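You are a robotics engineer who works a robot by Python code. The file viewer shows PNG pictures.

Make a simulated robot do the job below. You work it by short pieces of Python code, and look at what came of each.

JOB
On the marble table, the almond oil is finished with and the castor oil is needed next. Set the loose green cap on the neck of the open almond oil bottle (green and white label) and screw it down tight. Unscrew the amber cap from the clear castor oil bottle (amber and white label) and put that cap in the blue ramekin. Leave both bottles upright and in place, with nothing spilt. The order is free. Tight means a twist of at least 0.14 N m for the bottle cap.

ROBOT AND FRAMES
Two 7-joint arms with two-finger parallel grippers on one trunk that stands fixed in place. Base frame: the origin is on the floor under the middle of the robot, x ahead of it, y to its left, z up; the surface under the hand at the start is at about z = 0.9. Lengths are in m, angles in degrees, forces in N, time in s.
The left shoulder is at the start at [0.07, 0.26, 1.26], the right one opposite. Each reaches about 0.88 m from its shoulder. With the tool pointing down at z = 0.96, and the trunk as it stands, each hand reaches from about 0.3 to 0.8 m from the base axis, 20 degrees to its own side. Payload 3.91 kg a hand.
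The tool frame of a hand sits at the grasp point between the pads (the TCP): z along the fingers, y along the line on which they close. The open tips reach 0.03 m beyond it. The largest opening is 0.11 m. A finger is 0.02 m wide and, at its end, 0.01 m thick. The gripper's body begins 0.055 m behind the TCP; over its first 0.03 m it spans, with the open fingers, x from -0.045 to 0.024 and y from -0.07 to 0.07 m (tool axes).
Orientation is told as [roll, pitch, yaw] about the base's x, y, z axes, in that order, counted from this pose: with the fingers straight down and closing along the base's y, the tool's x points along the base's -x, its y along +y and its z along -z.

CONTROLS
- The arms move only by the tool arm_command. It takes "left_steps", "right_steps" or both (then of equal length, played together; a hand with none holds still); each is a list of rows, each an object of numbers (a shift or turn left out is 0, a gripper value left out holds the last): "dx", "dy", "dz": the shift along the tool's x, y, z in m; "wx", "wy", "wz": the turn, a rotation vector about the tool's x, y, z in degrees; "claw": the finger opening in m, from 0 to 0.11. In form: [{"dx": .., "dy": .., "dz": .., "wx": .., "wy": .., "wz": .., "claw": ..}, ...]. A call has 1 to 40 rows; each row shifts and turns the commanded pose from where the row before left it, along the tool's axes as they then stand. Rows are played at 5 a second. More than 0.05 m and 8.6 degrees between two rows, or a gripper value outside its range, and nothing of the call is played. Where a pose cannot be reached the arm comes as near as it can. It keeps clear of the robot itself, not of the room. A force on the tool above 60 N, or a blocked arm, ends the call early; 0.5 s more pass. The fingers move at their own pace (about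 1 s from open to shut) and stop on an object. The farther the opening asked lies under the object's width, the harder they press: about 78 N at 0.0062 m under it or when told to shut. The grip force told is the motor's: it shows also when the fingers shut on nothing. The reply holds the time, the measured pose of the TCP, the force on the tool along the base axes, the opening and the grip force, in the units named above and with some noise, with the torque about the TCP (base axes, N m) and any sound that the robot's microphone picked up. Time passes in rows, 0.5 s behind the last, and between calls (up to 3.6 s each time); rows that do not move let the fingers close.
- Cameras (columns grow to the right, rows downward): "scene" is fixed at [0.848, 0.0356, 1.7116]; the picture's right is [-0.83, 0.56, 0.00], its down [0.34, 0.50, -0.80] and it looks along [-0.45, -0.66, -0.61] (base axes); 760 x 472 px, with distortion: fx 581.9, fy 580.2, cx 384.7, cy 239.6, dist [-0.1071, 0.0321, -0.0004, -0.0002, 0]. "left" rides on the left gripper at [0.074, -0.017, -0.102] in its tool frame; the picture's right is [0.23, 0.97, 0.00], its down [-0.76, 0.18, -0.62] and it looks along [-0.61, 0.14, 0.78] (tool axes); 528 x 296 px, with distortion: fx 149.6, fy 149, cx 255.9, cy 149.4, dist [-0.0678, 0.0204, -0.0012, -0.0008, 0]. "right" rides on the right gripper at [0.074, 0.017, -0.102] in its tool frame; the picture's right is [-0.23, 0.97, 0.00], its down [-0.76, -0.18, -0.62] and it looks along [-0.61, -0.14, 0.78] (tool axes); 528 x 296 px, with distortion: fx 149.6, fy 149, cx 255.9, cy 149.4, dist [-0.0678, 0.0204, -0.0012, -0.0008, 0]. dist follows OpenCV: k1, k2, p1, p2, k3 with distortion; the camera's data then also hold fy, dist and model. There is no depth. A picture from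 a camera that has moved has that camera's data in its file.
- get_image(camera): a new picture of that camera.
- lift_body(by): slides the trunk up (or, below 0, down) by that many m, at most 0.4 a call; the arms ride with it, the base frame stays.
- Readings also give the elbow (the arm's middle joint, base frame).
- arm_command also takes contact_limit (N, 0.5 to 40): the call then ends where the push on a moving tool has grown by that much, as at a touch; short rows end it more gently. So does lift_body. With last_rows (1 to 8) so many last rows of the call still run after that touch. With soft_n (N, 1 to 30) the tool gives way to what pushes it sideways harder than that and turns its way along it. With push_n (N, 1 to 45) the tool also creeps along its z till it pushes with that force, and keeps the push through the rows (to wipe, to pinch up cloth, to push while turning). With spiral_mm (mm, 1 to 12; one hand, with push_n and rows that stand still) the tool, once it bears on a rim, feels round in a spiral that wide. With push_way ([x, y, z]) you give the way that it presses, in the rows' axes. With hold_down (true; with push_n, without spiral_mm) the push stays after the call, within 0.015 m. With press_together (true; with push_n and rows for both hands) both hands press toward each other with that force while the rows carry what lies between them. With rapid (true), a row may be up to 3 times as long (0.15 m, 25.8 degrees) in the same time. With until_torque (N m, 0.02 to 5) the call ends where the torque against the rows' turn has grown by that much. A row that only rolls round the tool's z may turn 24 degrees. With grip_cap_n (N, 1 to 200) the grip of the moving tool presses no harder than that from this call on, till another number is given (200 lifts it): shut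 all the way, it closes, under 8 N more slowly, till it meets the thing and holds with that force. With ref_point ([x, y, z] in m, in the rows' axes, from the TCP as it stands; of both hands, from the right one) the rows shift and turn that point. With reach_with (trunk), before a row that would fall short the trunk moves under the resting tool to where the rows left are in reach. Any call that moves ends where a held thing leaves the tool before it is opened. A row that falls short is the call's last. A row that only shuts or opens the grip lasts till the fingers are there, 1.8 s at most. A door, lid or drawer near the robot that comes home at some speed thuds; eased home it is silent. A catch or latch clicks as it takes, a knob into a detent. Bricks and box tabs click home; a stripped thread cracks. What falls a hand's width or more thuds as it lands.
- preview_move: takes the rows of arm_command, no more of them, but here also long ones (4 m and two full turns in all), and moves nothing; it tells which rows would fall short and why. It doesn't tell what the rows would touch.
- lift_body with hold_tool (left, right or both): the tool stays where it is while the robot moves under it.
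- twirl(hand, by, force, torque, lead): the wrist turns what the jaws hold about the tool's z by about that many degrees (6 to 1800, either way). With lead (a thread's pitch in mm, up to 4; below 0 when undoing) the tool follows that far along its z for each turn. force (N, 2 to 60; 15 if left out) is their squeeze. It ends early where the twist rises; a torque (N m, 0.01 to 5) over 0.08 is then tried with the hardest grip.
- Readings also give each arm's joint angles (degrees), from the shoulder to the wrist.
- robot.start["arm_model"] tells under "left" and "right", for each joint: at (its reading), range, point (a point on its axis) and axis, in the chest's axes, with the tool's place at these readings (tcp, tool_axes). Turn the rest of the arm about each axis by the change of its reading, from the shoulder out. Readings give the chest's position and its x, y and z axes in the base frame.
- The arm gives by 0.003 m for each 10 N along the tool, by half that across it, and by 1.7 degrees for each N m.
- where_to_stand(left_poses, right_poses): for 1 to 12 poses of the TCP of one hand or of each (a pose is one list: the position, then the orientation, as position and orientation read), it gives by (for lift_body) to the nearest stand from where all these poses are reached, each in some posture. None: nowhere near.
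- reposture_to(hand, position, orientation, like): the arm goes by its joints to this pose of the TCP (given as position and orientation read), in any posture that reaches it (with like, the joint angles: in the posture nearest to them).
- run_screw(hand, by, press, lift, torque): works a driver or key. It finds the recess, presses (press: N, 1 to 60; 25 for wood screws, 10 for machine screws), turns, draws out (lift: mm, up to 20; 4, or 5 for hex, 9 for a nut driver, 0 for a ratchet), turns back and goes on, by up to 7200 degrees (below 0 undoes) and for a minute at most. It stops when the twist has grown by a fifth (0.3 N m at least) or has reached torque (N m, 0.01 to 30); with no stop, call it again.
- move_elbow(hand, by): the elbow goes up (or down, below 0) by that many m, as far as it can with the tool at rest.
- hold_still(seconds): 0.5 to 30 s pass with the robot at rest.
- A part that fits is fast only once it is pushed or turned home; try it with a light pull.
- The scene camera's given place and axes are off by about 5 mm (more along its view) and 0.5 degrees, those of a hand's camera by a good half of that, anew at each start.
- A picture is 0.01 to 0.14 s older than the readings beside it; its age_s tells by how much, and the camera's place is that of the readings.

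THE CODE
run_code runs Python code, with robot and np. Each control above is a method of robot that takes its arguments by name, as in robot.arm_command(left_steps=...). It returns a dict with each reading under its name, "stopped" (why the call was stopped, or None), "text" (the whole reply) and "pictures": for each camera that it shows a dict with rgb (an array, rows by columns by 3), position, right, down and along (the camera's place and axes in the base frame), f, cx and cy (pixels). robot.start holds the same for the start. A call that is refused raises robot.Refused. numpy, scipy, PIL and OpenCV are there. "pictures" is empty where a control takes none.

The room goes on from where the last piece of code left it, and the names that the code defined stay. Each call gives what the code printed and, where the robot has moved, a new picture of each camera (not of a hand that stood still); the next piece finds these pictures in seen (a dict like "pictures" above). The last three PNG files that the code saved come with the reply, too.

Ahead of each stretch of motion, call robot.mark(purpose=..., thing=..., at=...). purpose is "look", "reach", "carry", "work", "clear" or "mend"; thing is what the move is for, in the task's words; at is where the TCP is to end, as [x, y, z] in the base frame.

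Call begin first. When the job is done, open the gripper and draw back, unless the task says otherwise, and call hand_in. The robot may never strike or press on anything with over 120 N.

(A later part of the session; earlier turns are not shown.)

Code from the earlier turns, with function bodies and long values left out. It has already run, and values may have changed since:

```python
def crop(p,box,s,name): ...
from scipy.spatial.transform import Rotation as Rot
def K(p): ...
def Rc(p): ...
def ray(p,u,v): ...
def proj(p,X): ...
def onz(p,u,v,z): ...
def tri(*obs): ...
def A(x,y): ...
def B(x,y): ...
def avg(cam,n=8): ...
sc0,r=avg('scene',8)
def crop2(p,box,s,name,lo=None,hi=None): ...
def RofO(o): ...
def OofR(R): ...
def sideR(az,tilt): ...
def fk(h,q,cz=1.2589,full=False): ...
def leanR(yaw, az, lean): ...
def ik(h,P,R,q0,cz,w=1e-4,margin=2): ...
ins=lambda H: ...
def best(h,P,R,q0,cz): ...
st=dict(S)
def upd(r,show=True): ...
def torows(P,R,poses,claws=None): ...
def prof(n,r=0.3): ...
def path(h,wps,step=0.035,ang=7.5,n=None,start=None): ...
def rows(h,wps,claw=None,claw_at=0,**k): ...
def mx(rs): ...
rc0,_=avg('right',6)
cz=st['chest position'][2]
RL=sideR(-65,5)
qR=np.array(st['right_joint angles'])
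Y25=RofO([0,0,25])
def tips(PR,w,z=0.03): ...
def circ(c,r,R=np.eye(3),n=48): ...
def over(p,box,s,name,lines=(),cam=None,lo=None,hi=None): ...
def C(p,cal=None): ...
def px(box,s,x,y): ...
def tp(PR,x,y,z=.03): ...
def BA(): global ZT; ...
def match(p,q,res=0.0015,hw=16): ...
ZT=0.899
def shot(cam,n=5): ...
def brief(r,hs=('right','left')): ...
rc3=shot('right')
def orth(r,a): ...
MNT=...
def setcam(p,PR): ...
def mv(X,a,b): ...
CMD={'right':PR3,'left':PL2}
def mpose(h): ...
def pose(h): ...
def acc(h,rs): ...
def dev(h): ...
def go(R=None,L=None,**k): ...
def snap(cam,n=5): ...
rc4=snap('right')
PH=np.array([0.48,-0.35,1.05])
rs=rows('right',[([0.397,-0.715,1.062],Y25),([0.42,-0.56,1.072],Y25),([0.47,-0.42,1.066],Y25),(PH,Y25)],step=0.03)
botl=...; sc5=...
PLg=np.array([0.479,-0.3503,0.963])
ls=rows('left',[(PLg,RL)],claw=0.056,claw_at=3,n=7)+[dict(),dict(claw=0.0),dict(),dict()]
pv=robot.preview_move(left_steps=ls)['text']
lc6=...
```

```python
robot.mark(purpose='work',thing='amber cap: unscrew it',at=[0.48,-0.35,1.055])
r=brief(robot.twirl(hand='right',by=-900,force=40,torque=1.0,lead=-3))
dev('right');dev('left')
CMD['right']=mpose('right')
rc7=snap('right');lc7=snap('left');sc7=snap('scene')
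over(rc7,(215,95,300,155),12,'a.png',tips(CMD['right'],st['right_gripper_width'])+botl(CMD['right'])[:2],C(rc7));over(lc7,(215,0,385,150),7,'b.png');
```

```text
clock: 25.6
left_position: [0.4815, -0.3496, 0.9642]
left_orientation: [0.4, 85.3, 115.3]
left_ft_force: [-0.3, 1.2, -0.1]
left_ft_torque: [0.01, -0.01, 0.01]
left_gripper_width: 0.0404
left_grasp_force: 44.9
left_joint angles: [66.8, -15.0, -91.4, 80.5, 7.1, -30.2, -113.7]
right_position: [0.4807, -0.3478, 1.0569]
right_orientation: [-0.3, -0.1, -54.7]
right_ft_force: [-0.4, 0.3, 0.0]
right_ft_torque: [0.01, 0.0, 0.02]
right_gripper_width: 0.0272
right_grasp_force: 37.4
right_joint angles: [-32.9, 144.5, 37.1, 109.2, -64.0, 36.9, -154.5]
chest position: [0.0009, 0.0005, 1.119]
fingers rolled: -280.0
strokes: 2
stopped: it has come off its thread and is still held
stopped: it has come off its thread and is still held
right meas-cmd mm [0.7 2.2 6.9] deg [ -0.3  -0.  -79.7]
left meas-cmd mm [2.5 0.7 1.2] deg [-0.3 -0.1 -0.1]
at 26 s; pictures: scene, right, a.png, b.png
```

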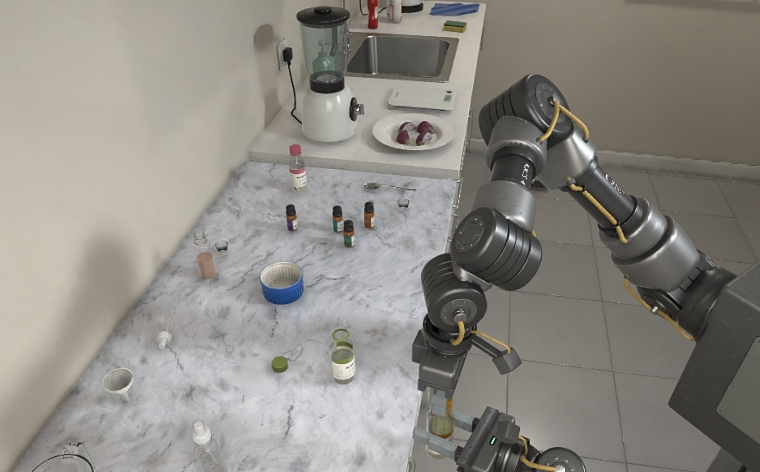

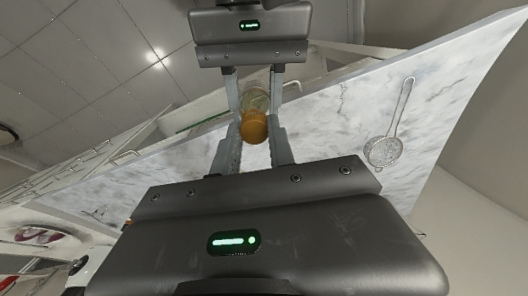

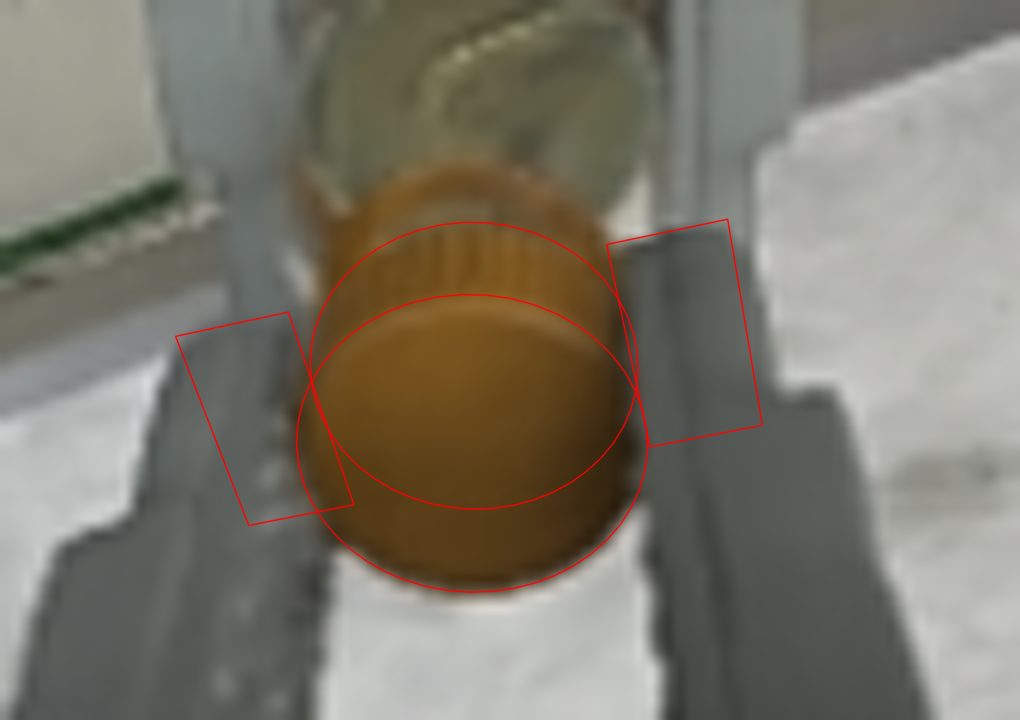

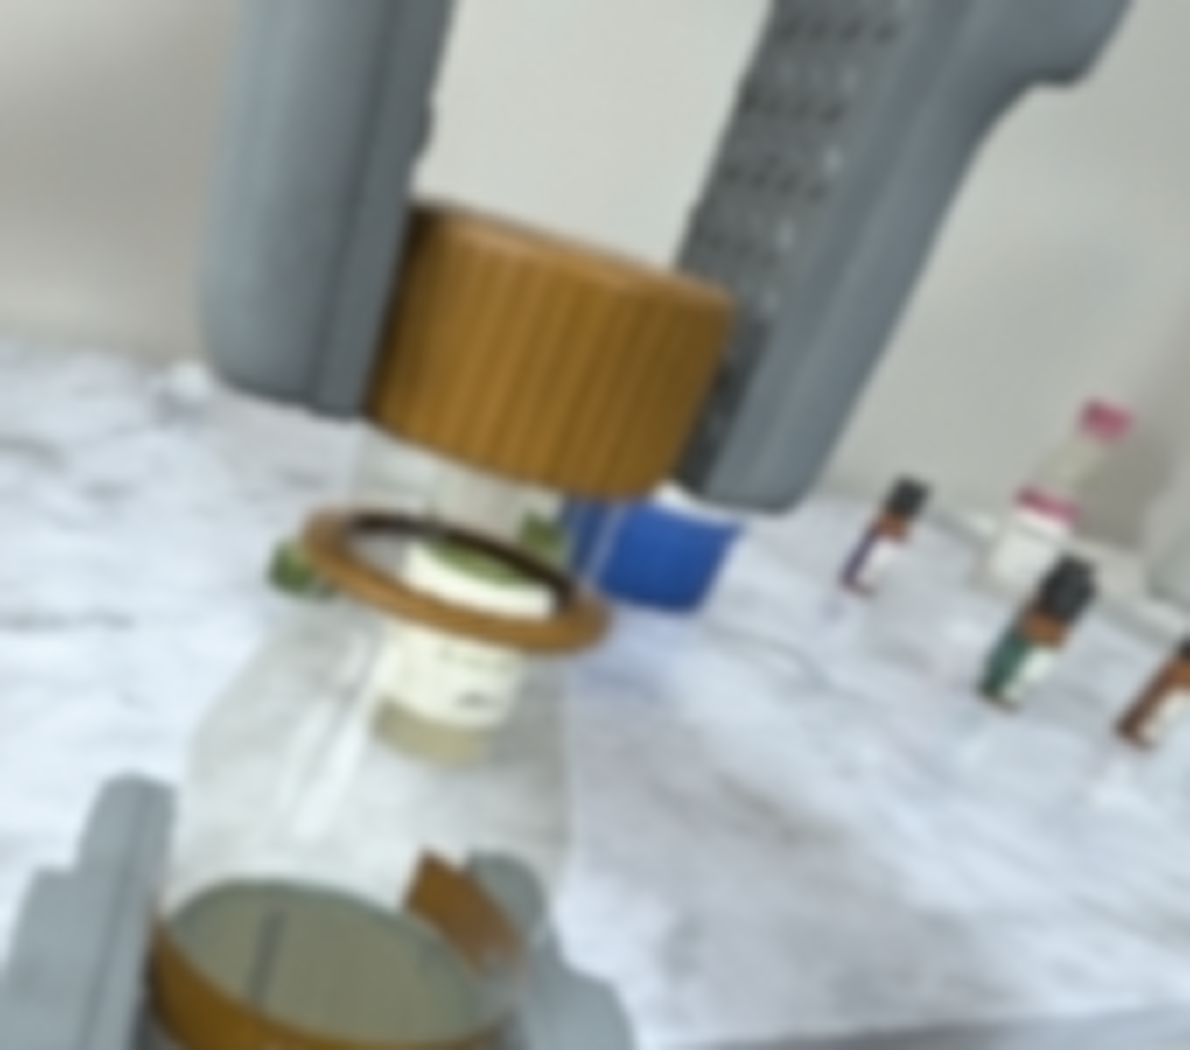

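```python
Xm,res=tri((C(sc0),*A(207,478)[1:]),(C(rc0),*B(316,567)[1:]));print(Xm,res)
L=[circ(Xm,.0445),circ(Xm,.041),circ([*Xm[:2],ZT],.042)]
over(sc5,(250,250,315,315),14,'a.png',L,C(sc5));over(rc3,(145,105,225,180),12,'b.png',L,C(rc3))
PLm=(np.array([.4812,-.3498,.964]),RL)
setcam(lc7,PLm);setcam(lc6,PLm)
Xn,res=tri((C(lc7),*px((215,0),7,452,576)),(C(rc7),*px((215,95),12,478,300)));print(Xn,res)
PRm=(np.array([.4803,-.3483,1.0568]),CMD['right'][1])
over(lc7,(215,0,385,150),7,'c.png',[circ(Xn,.0142),circ(Xn,.011)]+tips(PRm,.0272)+[circ(tp(PRm,0,0,z),.0142) for z in(.017,.031)],C(lc7));
```

```text
[ 0.5077 -0.838   0.9387] [0.00018807814593835303, 0.0001880781459383564]
[ 0.4799 -0.3455  1.0169] [3.189945641340505e-05, 3.189945641357092e-05]
at 26 s; pictures: a.png, b.png, c.png
```

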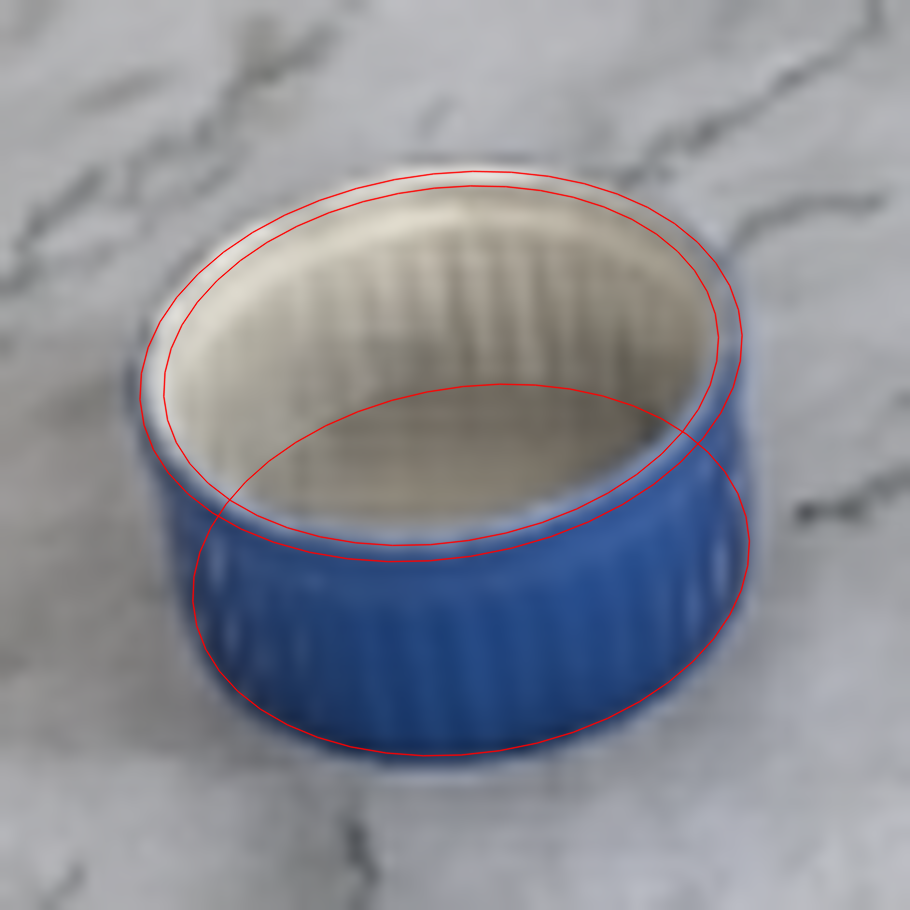

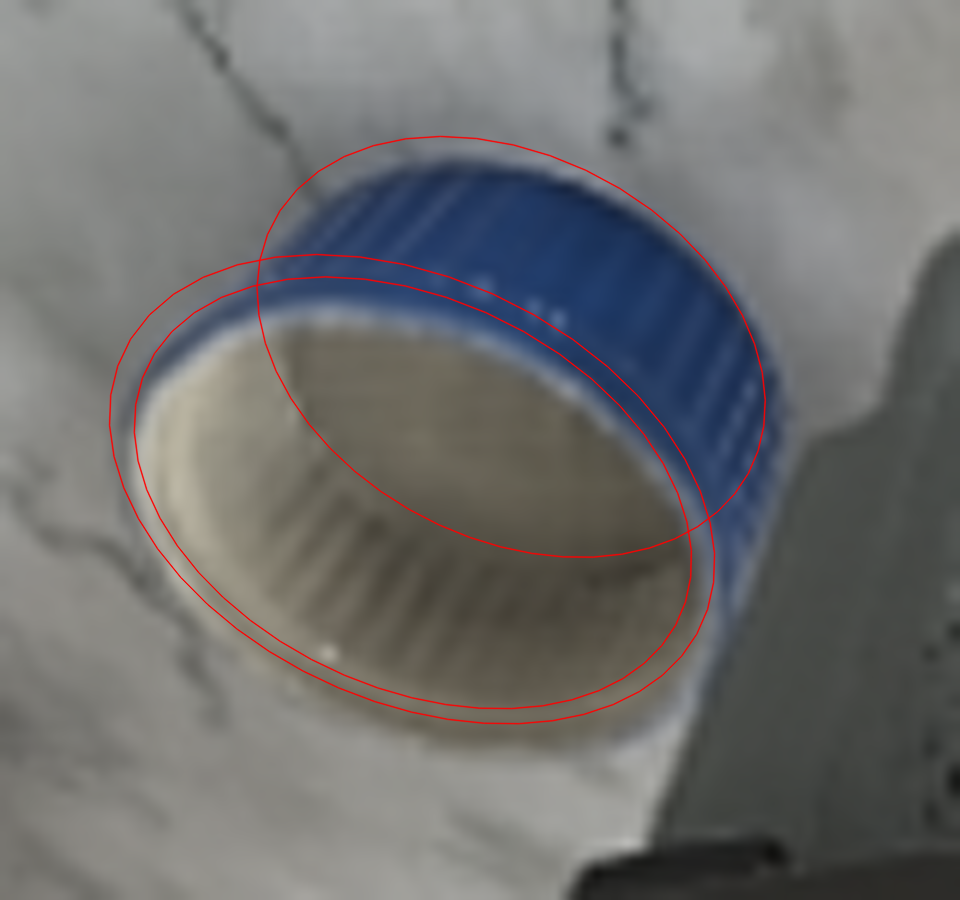

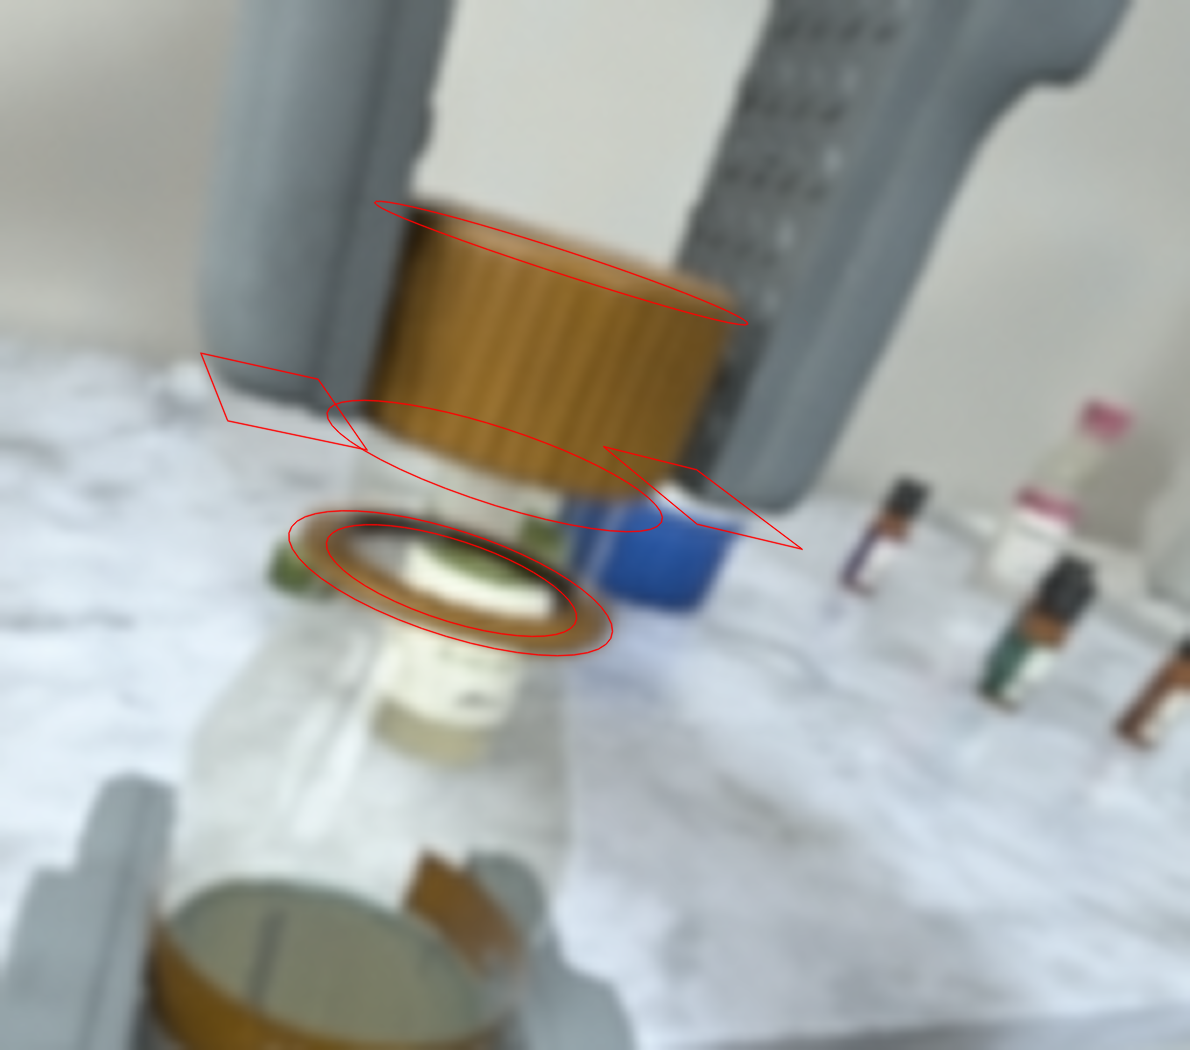

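```python
Xm,res=tri((C(sc5),*px((250,250),14,441,364)),(C(rc0),*B(316,567)[1:]),(C(rc3),*px((145,105),12,436,528)));print(Xm,res)
for nm,uv in dict(eo_green=(349.5,244),eo_teal=(338.5,229),eo_purple=(292.5,228),eo_orange=(369.5,225),pink=(208,274)).items(): print(nm,onz(C(sc5),*uv,ZT))
def fingerpts(PR,w):
    o=[]
    for z in np.arange(-.055,.0301,.002):
        th=.01 if z>.008 else .017
        for s in(-1,1):
            for x in(-.01,.01):o.append(tp(PR,x,s*(w/2+th),z))
    for x in np.arange(-.045,.025,.005):
        for y in np.arange(-.07,.071,.005):o.append(tp(PR,x,y,-.055))
    return np.array(o)
u53=np.array([np.cos(np.radians(-53)),np.sin(np.radians(-53)),0])
for l in(23,26):
 for off in(0.004,0.009):
  for h in(0.016,0.024):
    Rr=leanR(127,-53,l);tipc=np.r_[Xm[:2],ZT+h]+off*u53;Pr=tipc-.03*Rr[:,2]
    F=fingerpts((Pr,Rr),.035);F=F[F[:,2]<Xm[2]+.002]
    print(l,off,h,'max radius',np.linalg.norm(F[:,:2]-Xm[:2],axis=1).max().round(4),best('right',Pr,Rr,np.r_[qR[:6],0],cz),best('right',Pr-.045*Rr[:,2],Rr,np.r_[qR[:6],0],cz))
Rr=leanR(127,-53,26);Pr=np.r_[Xm[:2],ZT+.02]+.007*u53-.03*Rr[:,2];Prp=Pr-.05*Rr[:,2]
P,R=CMD['right']
rs=rows('right',[(P+[0,0,.018],R),([0.478,-0.37,1.09],RofO([0,0,288])),([0.45,-0.56,1.085],leanR(215,-53,8)),([0.465,-0.74,1.05],leanR(150,-53,20)),(Prp,Rr)],ang=8.2);print(mx(rs),Prp)
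print(robot.preview_move(right_steps=rs+[dict(dz=0.05)])['text'])
```

```text
[ 0.5081 -0.8352  0.9405] [0.0007752725253422489, 0.0012972445564528186, 0.0008195400262561713]
eo_green [ 0.3076 -0.8943  0.8979]
eo_teal [ 0.2982 -0.96    0.8979]
eo_purple [ 0.3879 -1.0271  0.8979]
eo_orange [ 0.2275 -0.9314  0.8979]
pink [ 0.6222 -0.9789  0.8979]
23 0.004 0.016 max radius 0.0393 (13, array([-53., 126.,  -1.,  50., -34.,  33., -28.])) (20, array([-43., 126.,  -3.,  56., -40.,  31., -31.]))
23 0.004 0.024 max radius 0.0376 (13, array([-52., 126.,  -1.,  50., -35.,  33., -28.])) (20, array([-42., 127.,  -4.,  55., -40.,  32., -31.]))
23 0.009 0.016 max radius 0.0372 (10, array([-55., 126.,  -0.,  47., -33.,  34., -28.])) (20, array([-44., 127.,  -3.,  54., -39.,  32., -30.]))
23 0.009 0.024 max radius 0.0359 (13, array([-53., 128.,  -8.,  49., -27.,  36., -22.])) (20, array([-44., 127.,  -3.,  53., -41.,  33., -32.]))
26 0.004 0.016 max radius 0.04 (16, array([-50., 124.,   0.,  55., -35.,  26., -29.])) (20, array([-39., 125.,  -3.,  61., -41.,  24., -31.]))
26 0.004 0.024 max radius 0.0384 (16, array([-49., 124.,  -0.,  54., -36.,  26., -29.])) (20, array([-38., 125.,  -3.,  61., -41.,  24., -31.]))
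26 0.009 0.016 max radius 0.0378 (13, array([-51., 124.,   1.,  52., -34.,  27., -28.])) (20, array([-41., 125.,  -3.,  59., -40.,  25., -30.]))
26 0.009 0.024 max radius 0.0365 (16, array([-50., 126.,  -3.,  53., -32.,  29., -26.])) (20, array([-40., 126.,  -3.,  59., -41.,  26., -31.]))
(31, np.float64(0.02425996375990379), np.float64(8.150485248961116)) [ 0.4912 -0.8128  0.9898]
every row is in reach
at 26 s; pictures: scene
```

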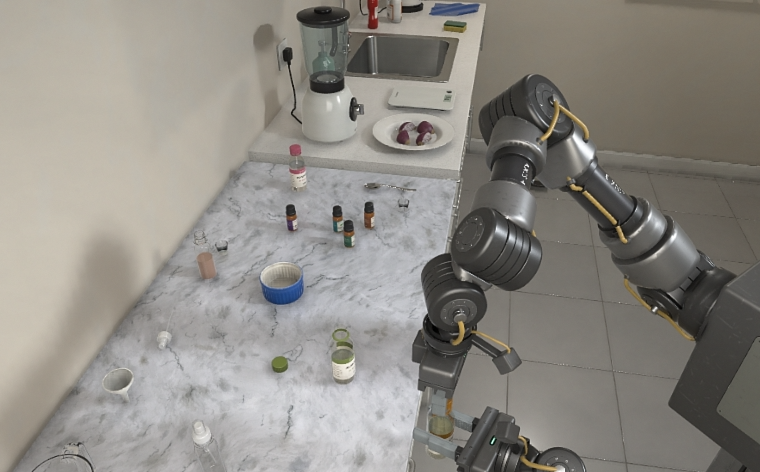

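```python
CMD['right']=PRm
Rr=leanR(127,-53,23);Pr=np.r_[Xm[:2],ZT+.018]+.007*u53-.03*Rr[:,2];Prp=Pr-.055*Rr[:,2]
P,R=CMD['right']
rs=rows('right',[(P+[0,0,.018],R),([0.478,-0.37,1.09],RofO([0,0,288])),([0.45,-0.56,1.085],leanR(215,-53,8)),([0.467,-0.74,1.05],leanR(150,-53,19)),(Prp,Rr),(Pr,Rr)],ang=8.2,step=.025);print(mx(rs),Pr)
pv=robot.preview_move(right_steps=rs)['text'];print(pv)
if pv.startswith('every'):
    robot.mark(purpose='carry',thing='amber cap, into the blue ramekin',at=Pr.tolist())
    r=go(R=rs)
    rc8=snap('right');sc8=snap('scene');lc8=setcam(shot('left',8),PLm)
    L=[circ(Xm,.041)]+tips(CMD['right'],.0272)
    over(rc8,(190,70,320,180),8,'a.png',L,C(rc8));over(sc8,(240,220,330,315),10,'b.png',L,C(sc8));over(lc8,(240,20,350,110),10,'c.png');
```

```text
(36, np.float64(0.024437115318506803), np.float64(8.04726519240583)) [ 0.5052 -0.8315  0.9435]
every row is in reach
clock: 32.9
left_position: [0.4816, -0.3499, 0.964]
left_orientation: [0.4, 85.3, 115.3]
left_ft_force: [-0.2, -0.8, -0.2]
left_ft_torque: [0.0, 0.0, 0.01]
left_gripper_width: 0.0404
left_grasp_force: 45.4
left_joint angles: [66.8, -15.0, -91.4, 80.5, 7.1, -30.1, -113.7]
right_position: [0.5029, -0.8324, 0.9454]
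right_orientation: [0.0, 22.8, 127.0]
right_ft_force: [-0.6, -0.5, -0.1]
right_ft_torque: [-0.02, -0.01, 0.02]
right_gripper_width: 0.0272
right_grasp_force: 37.0
right_joint angles: [-57.2, 122.9, 14.9, 42.8, -47.5, 29.6, -41.0]
right joints allow a turn about the tool's z of: [230.0, -210.0]
chest position: [0.0008, -0.0004, 1.1197]
stopped: None
right meas-cmd mm [-2.3 -0.9  1.9] deg [0.2 0.1 0. ]
left meas-cmd mm [2.6 0.4 1. ] deg [-0.3 -0.1 -0.1]
at 33 s; pictures: scene, right, a.png, b.png, c.png
```

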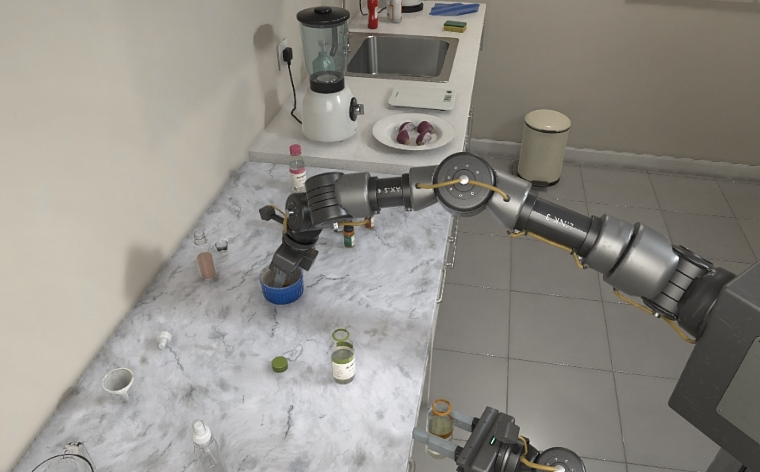

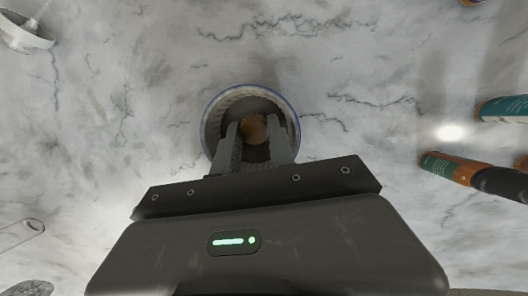

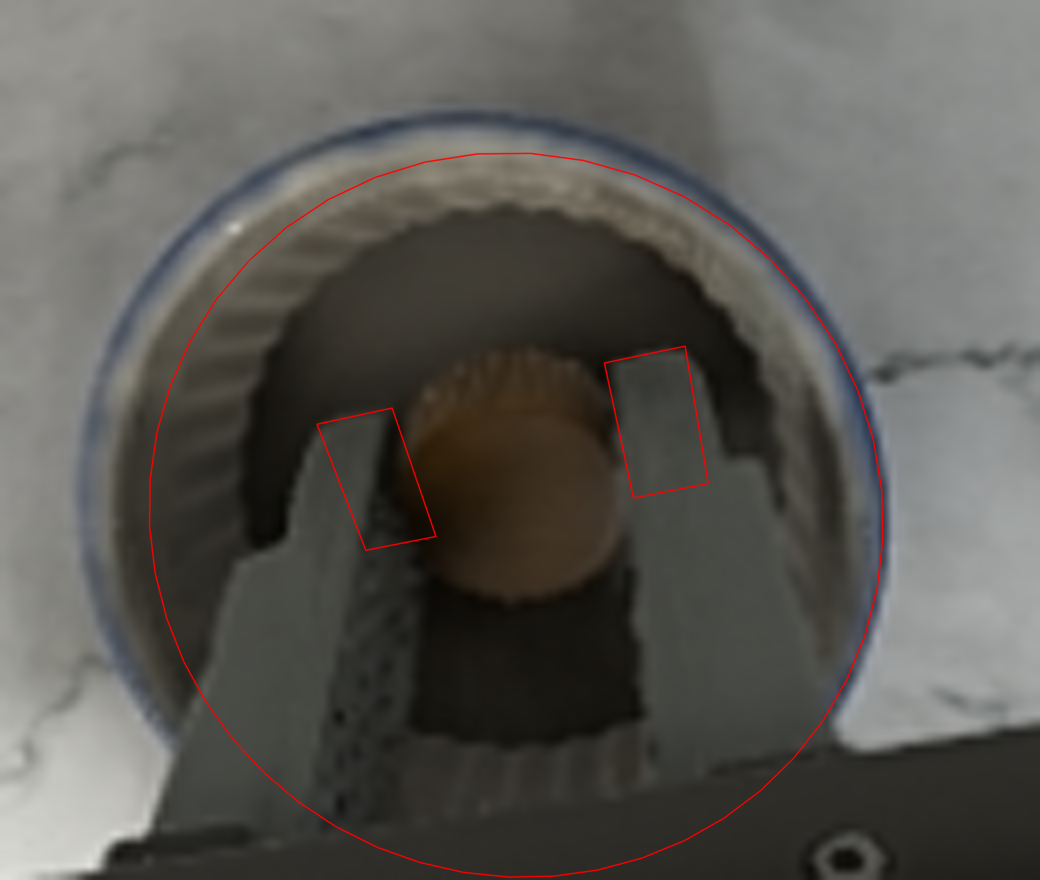

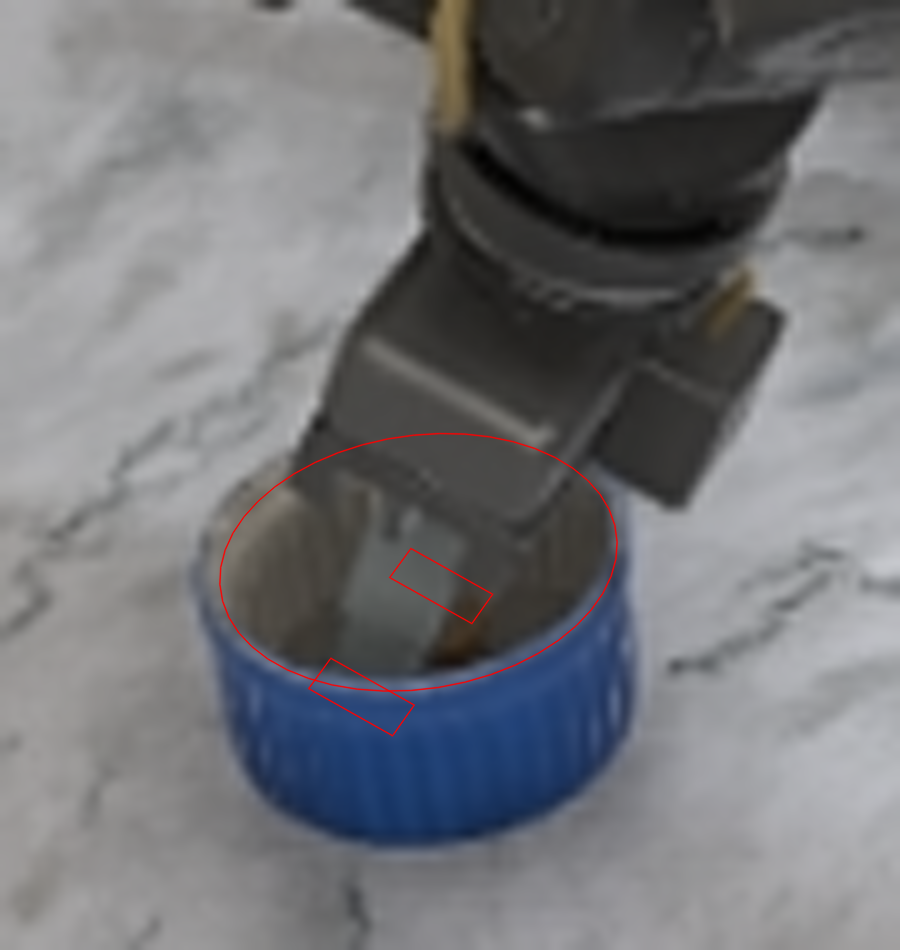

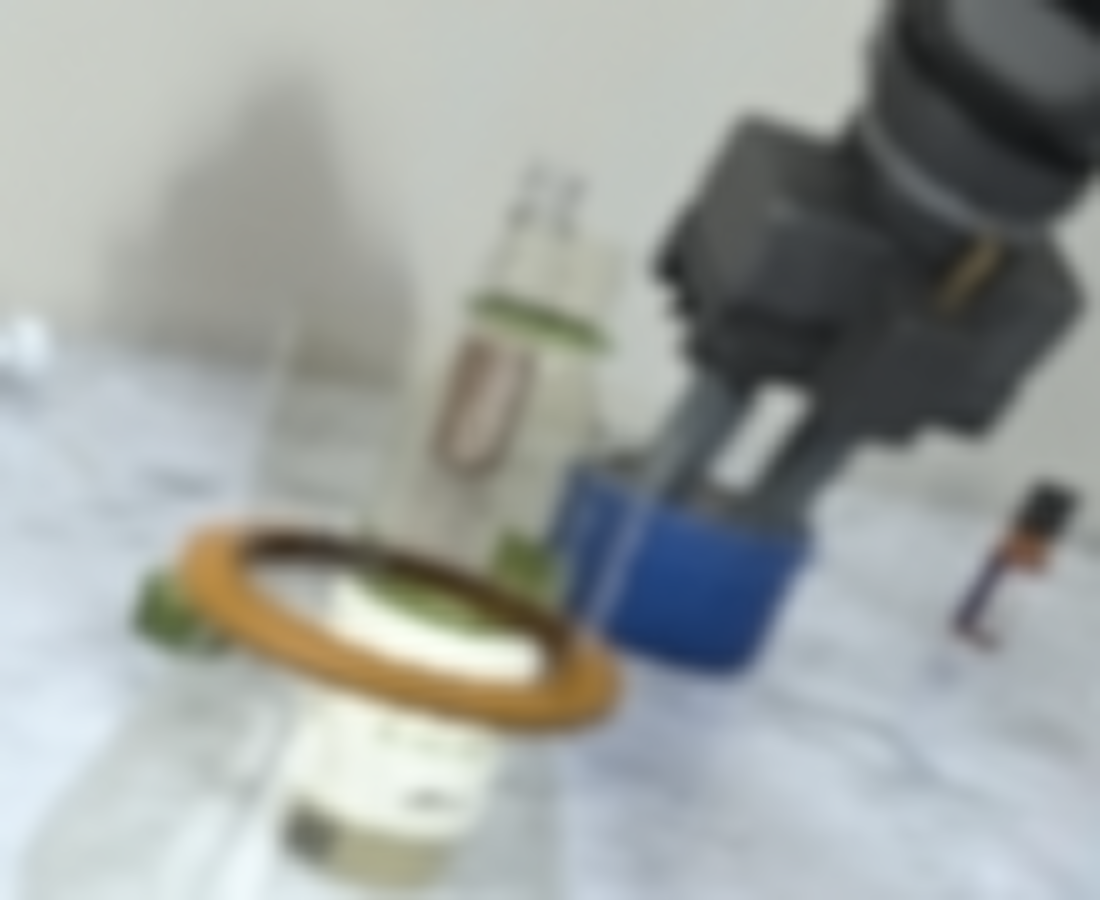

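```python
robot.mark(purpose='carry',thing='amber cap, into the blue ramekin',at=(Pr+.006*Rr[:,2]).tolist())
r=go(R=[dict(dx=.0008,dy=-.0015,dz=.003),dict(dx=.0008,dy=-.0015,dz=.003),dict(),dict(claw=.034),dict()])
rc9=snap('right',3);over(rc9,(190,70,320,180),6,'a.png')
Y205=RofO([0,0,205])
P,R=CMD['right'];Pn=np.array([.4803,-.3483,1.072])
rs=rows('right',[(P-.05*R[:,2],R),([0.467,-0.74,1.05],leanR(135,-53,18)),([0.45,-0.56,1.085],leanR(170,-53,7)),([0.472,-0.39,1.085],RofO([0,0,200])),(Pn,Y205)],claw=.042,claw_at=8,step=.036);print(mx(rs))
pv=robot.preview_move(right_steps=rs)['text'];print(pv)
```

```text
clock: 34.4
left_position: [0.4815, -0.3498, 0.9641]
left_orientation: [0.4, 85.3, 115.2]
left_ft_force: [0.5, -0.8, -1.1]
left_mean force: [-0.18, -0.02, 0.11]
left_ft_torque: [0.0, 0.02, -0.02]
left_gripper_width: 0.0404
left_grasp_force: 44.3
left_joint angles: [66.8, -14.9, -91.4, 80.5, 7.1, -30.1, -113.7]
right_position: [0.5075, -0.8333, 0.9393]
right_orientation: [0.1, 23.0, 127.0]
right_ft_force: [0.0, 0.5, 0.4]
right_mean force: [-0.12, 0.2, 0.56]
right_ft_torque: [0.02, 0.01, -0.02]
right_gripper_width: 0.0345
right_grasp_force: 0.1
right_joint angles: [-59.4, 123.5, 15.3, 41.2, -46.2, 30.4, -40.2]
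right joints allow a turn about the tool's z of: [220.0, -210.0]
chest position: [0.0005, -0.0003, 1.1197]
stopped: None
right meas-cmd mm [-2.4 -0.6  0.7] deg [-0.1  0.1 -0. ]
left meas-cmd mm [2.5 0.5 1.1] deg [-0.3 -0.1 -0.2]
(22, np.float64(0.0346941198394428), np.float64(7.06366283071054))
every row is in reach
at 34 s; pictures: scene, right, a.png
```

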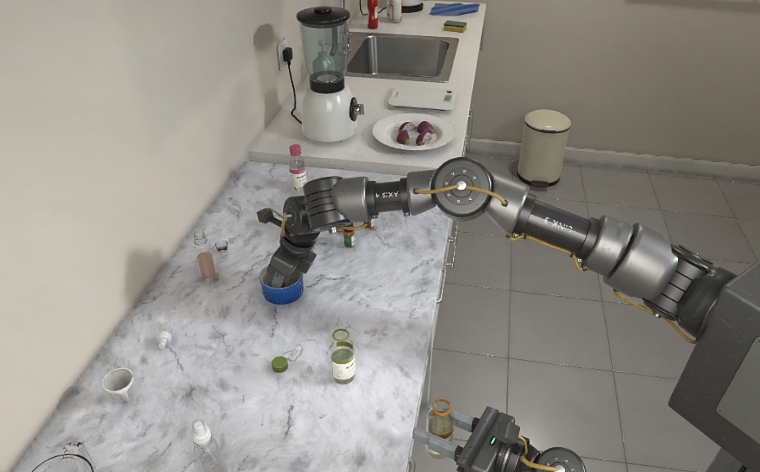

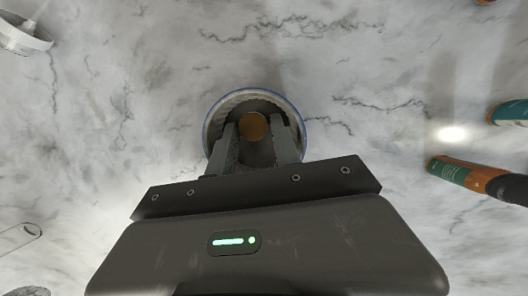

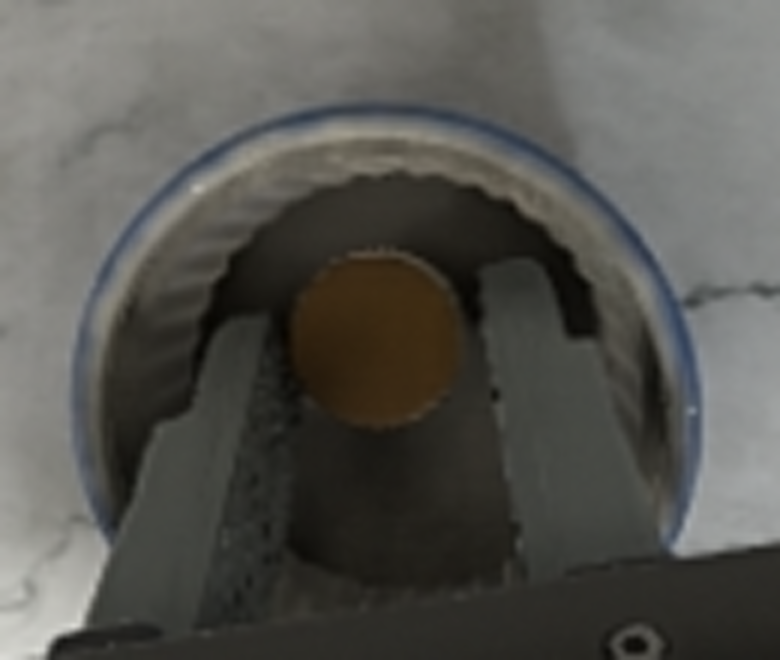

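```python
def est(h,p):
    # mean of the tool reading and the pose implied by the camera's reported place
    P,R=mpose(h);o,Rm=MNT[h];R2=Rc(p)@Rm.T;Q=Rot.from_matrix([R,R2]).mean().as_matrix()
    return ((P+p['position']-Q@o)/2,Q)
def snap(cam,n=5):
    p=shot(cam,n)
    return setcam(p,est(cam,p)) if cam!='scene' else p
robot.mark(purpose='reach',thing='neck of the castor oil bottle',at=Pn.tolist())
r=go(R=rs)
rc10=snap('right');lc10=snap('left');sc10=snap('scene');print(rc10['PR'][0],lc10['PR'][0])
Xn=np.array([.4803,-.3478,1.0155]);L=[circ(Xn,.014),circ(Xn,.011)]+tips(rc10['PR'],.042)
over(rc10,(215,85,300,150),13,'a.png',L,C(rc10));over(lc10,(215,0,385,120),7,'b.png',L,C(lc10));over(sc10,(410,375,475,440),14,'c.png',L,C(sc10));
```

```text
clock: 39.0
left_position: [0.4814, -0.3496, 0.9642]
left_orientation: [0.5, 85.2, 115.2]
left_ft_force: [0.2, -0.2, 0.0]
left_ft_torque: [0.02, 0.0, 0.0]
left_gripper_width: 0.0404
left_grasp_force: 45.2
left_joint angles: [66.8, -15.0, -91.3, 80.5, 7.1, -30.2, -113.7]
right_position: [0.4798, -0.3484, 1.0733]
right_orientation: [0.1, 0.0, -155.3]
right_ft_force: [-0.1, 0.8, 0.3]
right_ft_torque: [-0.02, -0.04, -0.01]
right_gripper_width: 0.0423
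right_grasp_force: 0.1
right_joint angles: [-32.0, 143.9, 39.4, 108.2, -67.3, 38.4, -55.4]
right joints allow a turn about the tool's z of: [230.0, -110.0]
chest position: [0.0006, -0.0, 1.1193]
stopped: None
right meas-cmd mm [-0.5 -0.1  1.3] deg [-0.1 -0.  -0.3]
left meas-cmd mm [2.4 0.7 1.2] deg [-0.2 -0.  -0.3]
[ 0.479  -0.349   1.0737] [ 0.4811 -0.3496  0.9629]
at 39 s; pictures: scene, right, a.png, b.png, c.png
```

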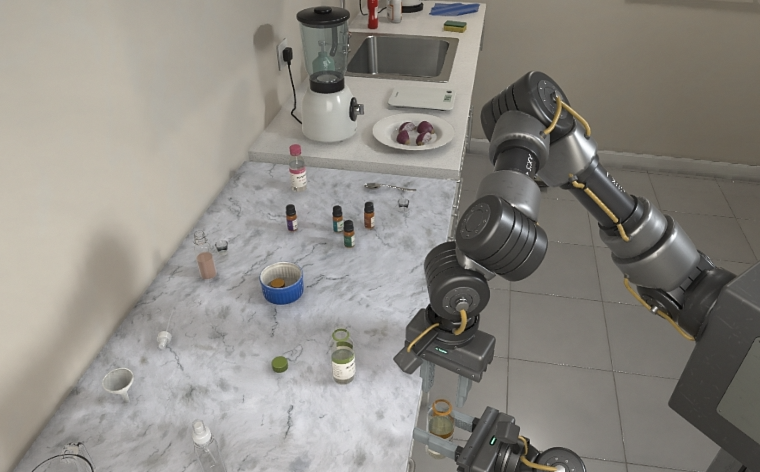

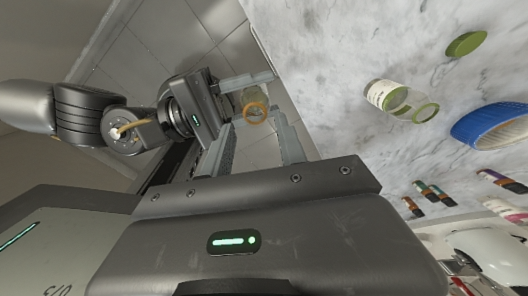

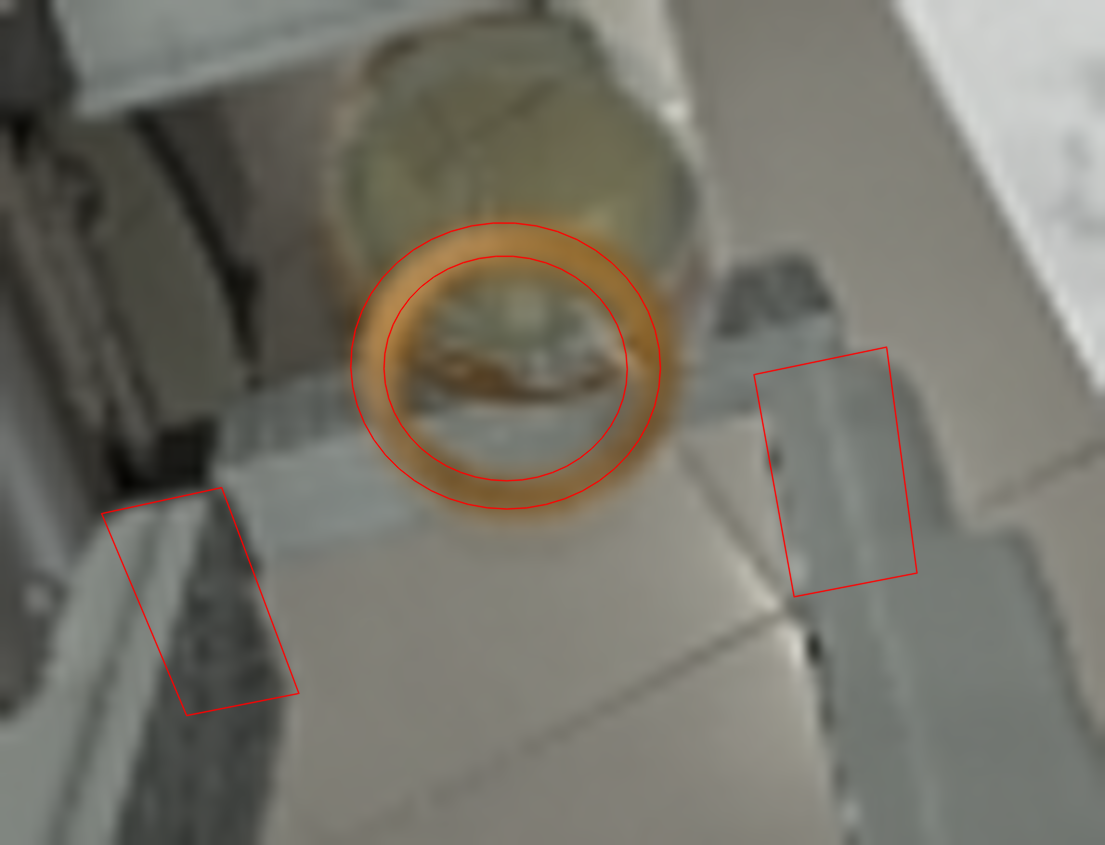

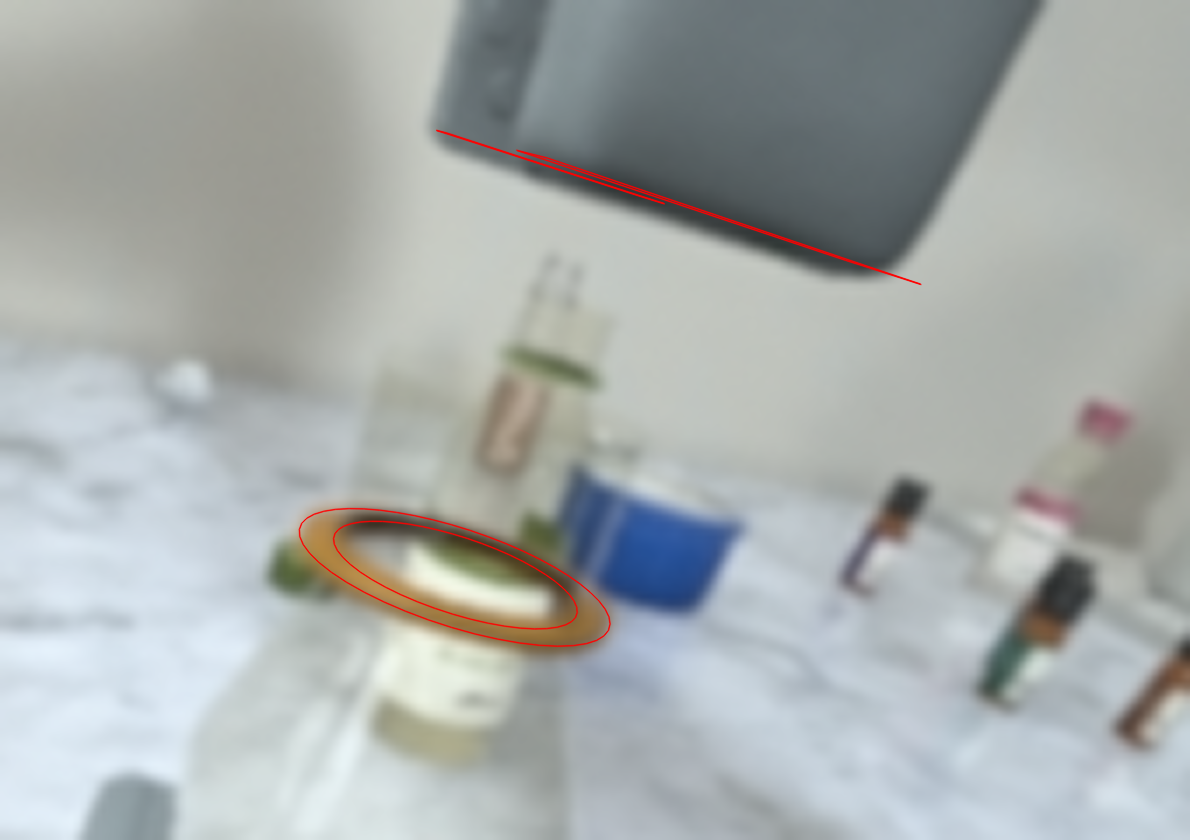

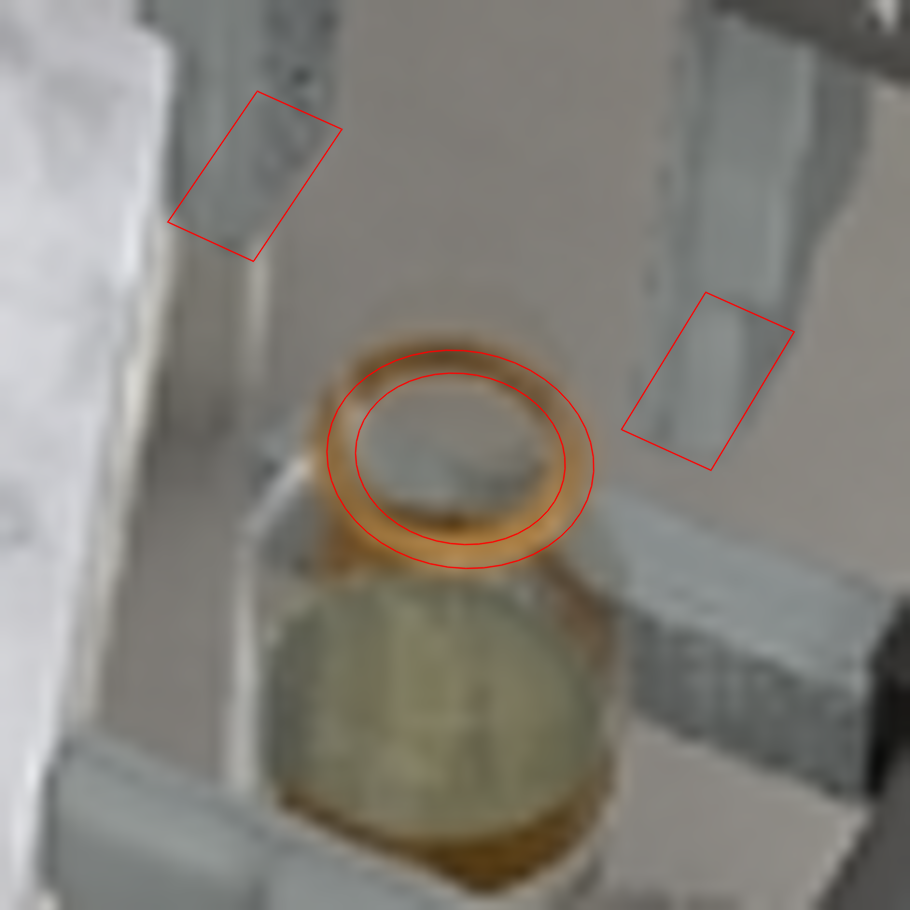

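```python
Xn,res=tri((C(lc10),*px((215,0),7,452,578)),(C(rc10),*px((215,85),13,519,371)));print(Xn,res)
CMD['right']=(np.array([.4794,-.3487,1.0733]),RofO([0,0,204.8]));CMD['left']=PLm
Pn=np.array([.4805,-.349,1.0483])
robot.mark(purpose='reach',thing='neck of the castor oil bottle',at=Pn.tolist())
r=go(R=rows('right',[(Pn,Y205)],claw=.035,n=5)+[dict(),dict(claw=0.0),dict(),dict()],grip_cap_n=40)
rc11=snap('right');lc11=snap('left');sc11=snap('scene')
over(rc11,(215,85,300,150),11,'a.png',[circ(Xn,.014)],C(rc11));over(lc11,(215,0,385,120),6,'b.png');over(sc11,(410,375,475,440),12,'c.png');
```

```text
[ 0.4805 -0.349   1.0146] [0.00025273047698909585, 0.0002527304769890622]
clock: 41.9
left_position: [0.4818, -0.3499, 0.9639]
left_orientation: [0.9, 85.1, 115.9]
left_ft_force: [0.4, -0.3, -0.3]
left_mean force: [0.26, -0.4, -0.15]
left_ft_torque: [0.03, 0.05, -0.01]
left_gripper_width: 0.0404
left_grasp_force: 45.3
left_joint angles: [66.8, -15.0, -91.3, 80.4, 6.9, -30.1, -113.6]
right_position: [0.4807, -0.3508, 1.0484]
right_orientation: [-0.2, -0.1, -154.6]
right_ft_force: [-0.9, 0.6, 0.2]
right_mean force: [-0.32, 0.07, 0.46]
right_ft_torque: [0.0, 0.04, 0.01]
right_gripper_width: 0.0219
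right_grasp_force: 36.4
right_joint angles: [-35.5, 142.2, 40.8, 109.5, -67.0, 34.8, -55.0]
right joints allow a turn about the tool's z of: [230.0, -120.0]
chest position: [0.0007, -0.0002, 1.1195]
stopped: None
right meas-cmd mm [ 0.2 -1.8  0.1] deg [0.1 0.2 0.4]
left meas-cmd mm [ 0.6 -0.1 -0.1] deg [-0.1  0.   0. ]
at 42 s; pictures: scene, right, a.png, b.png, c.png
```

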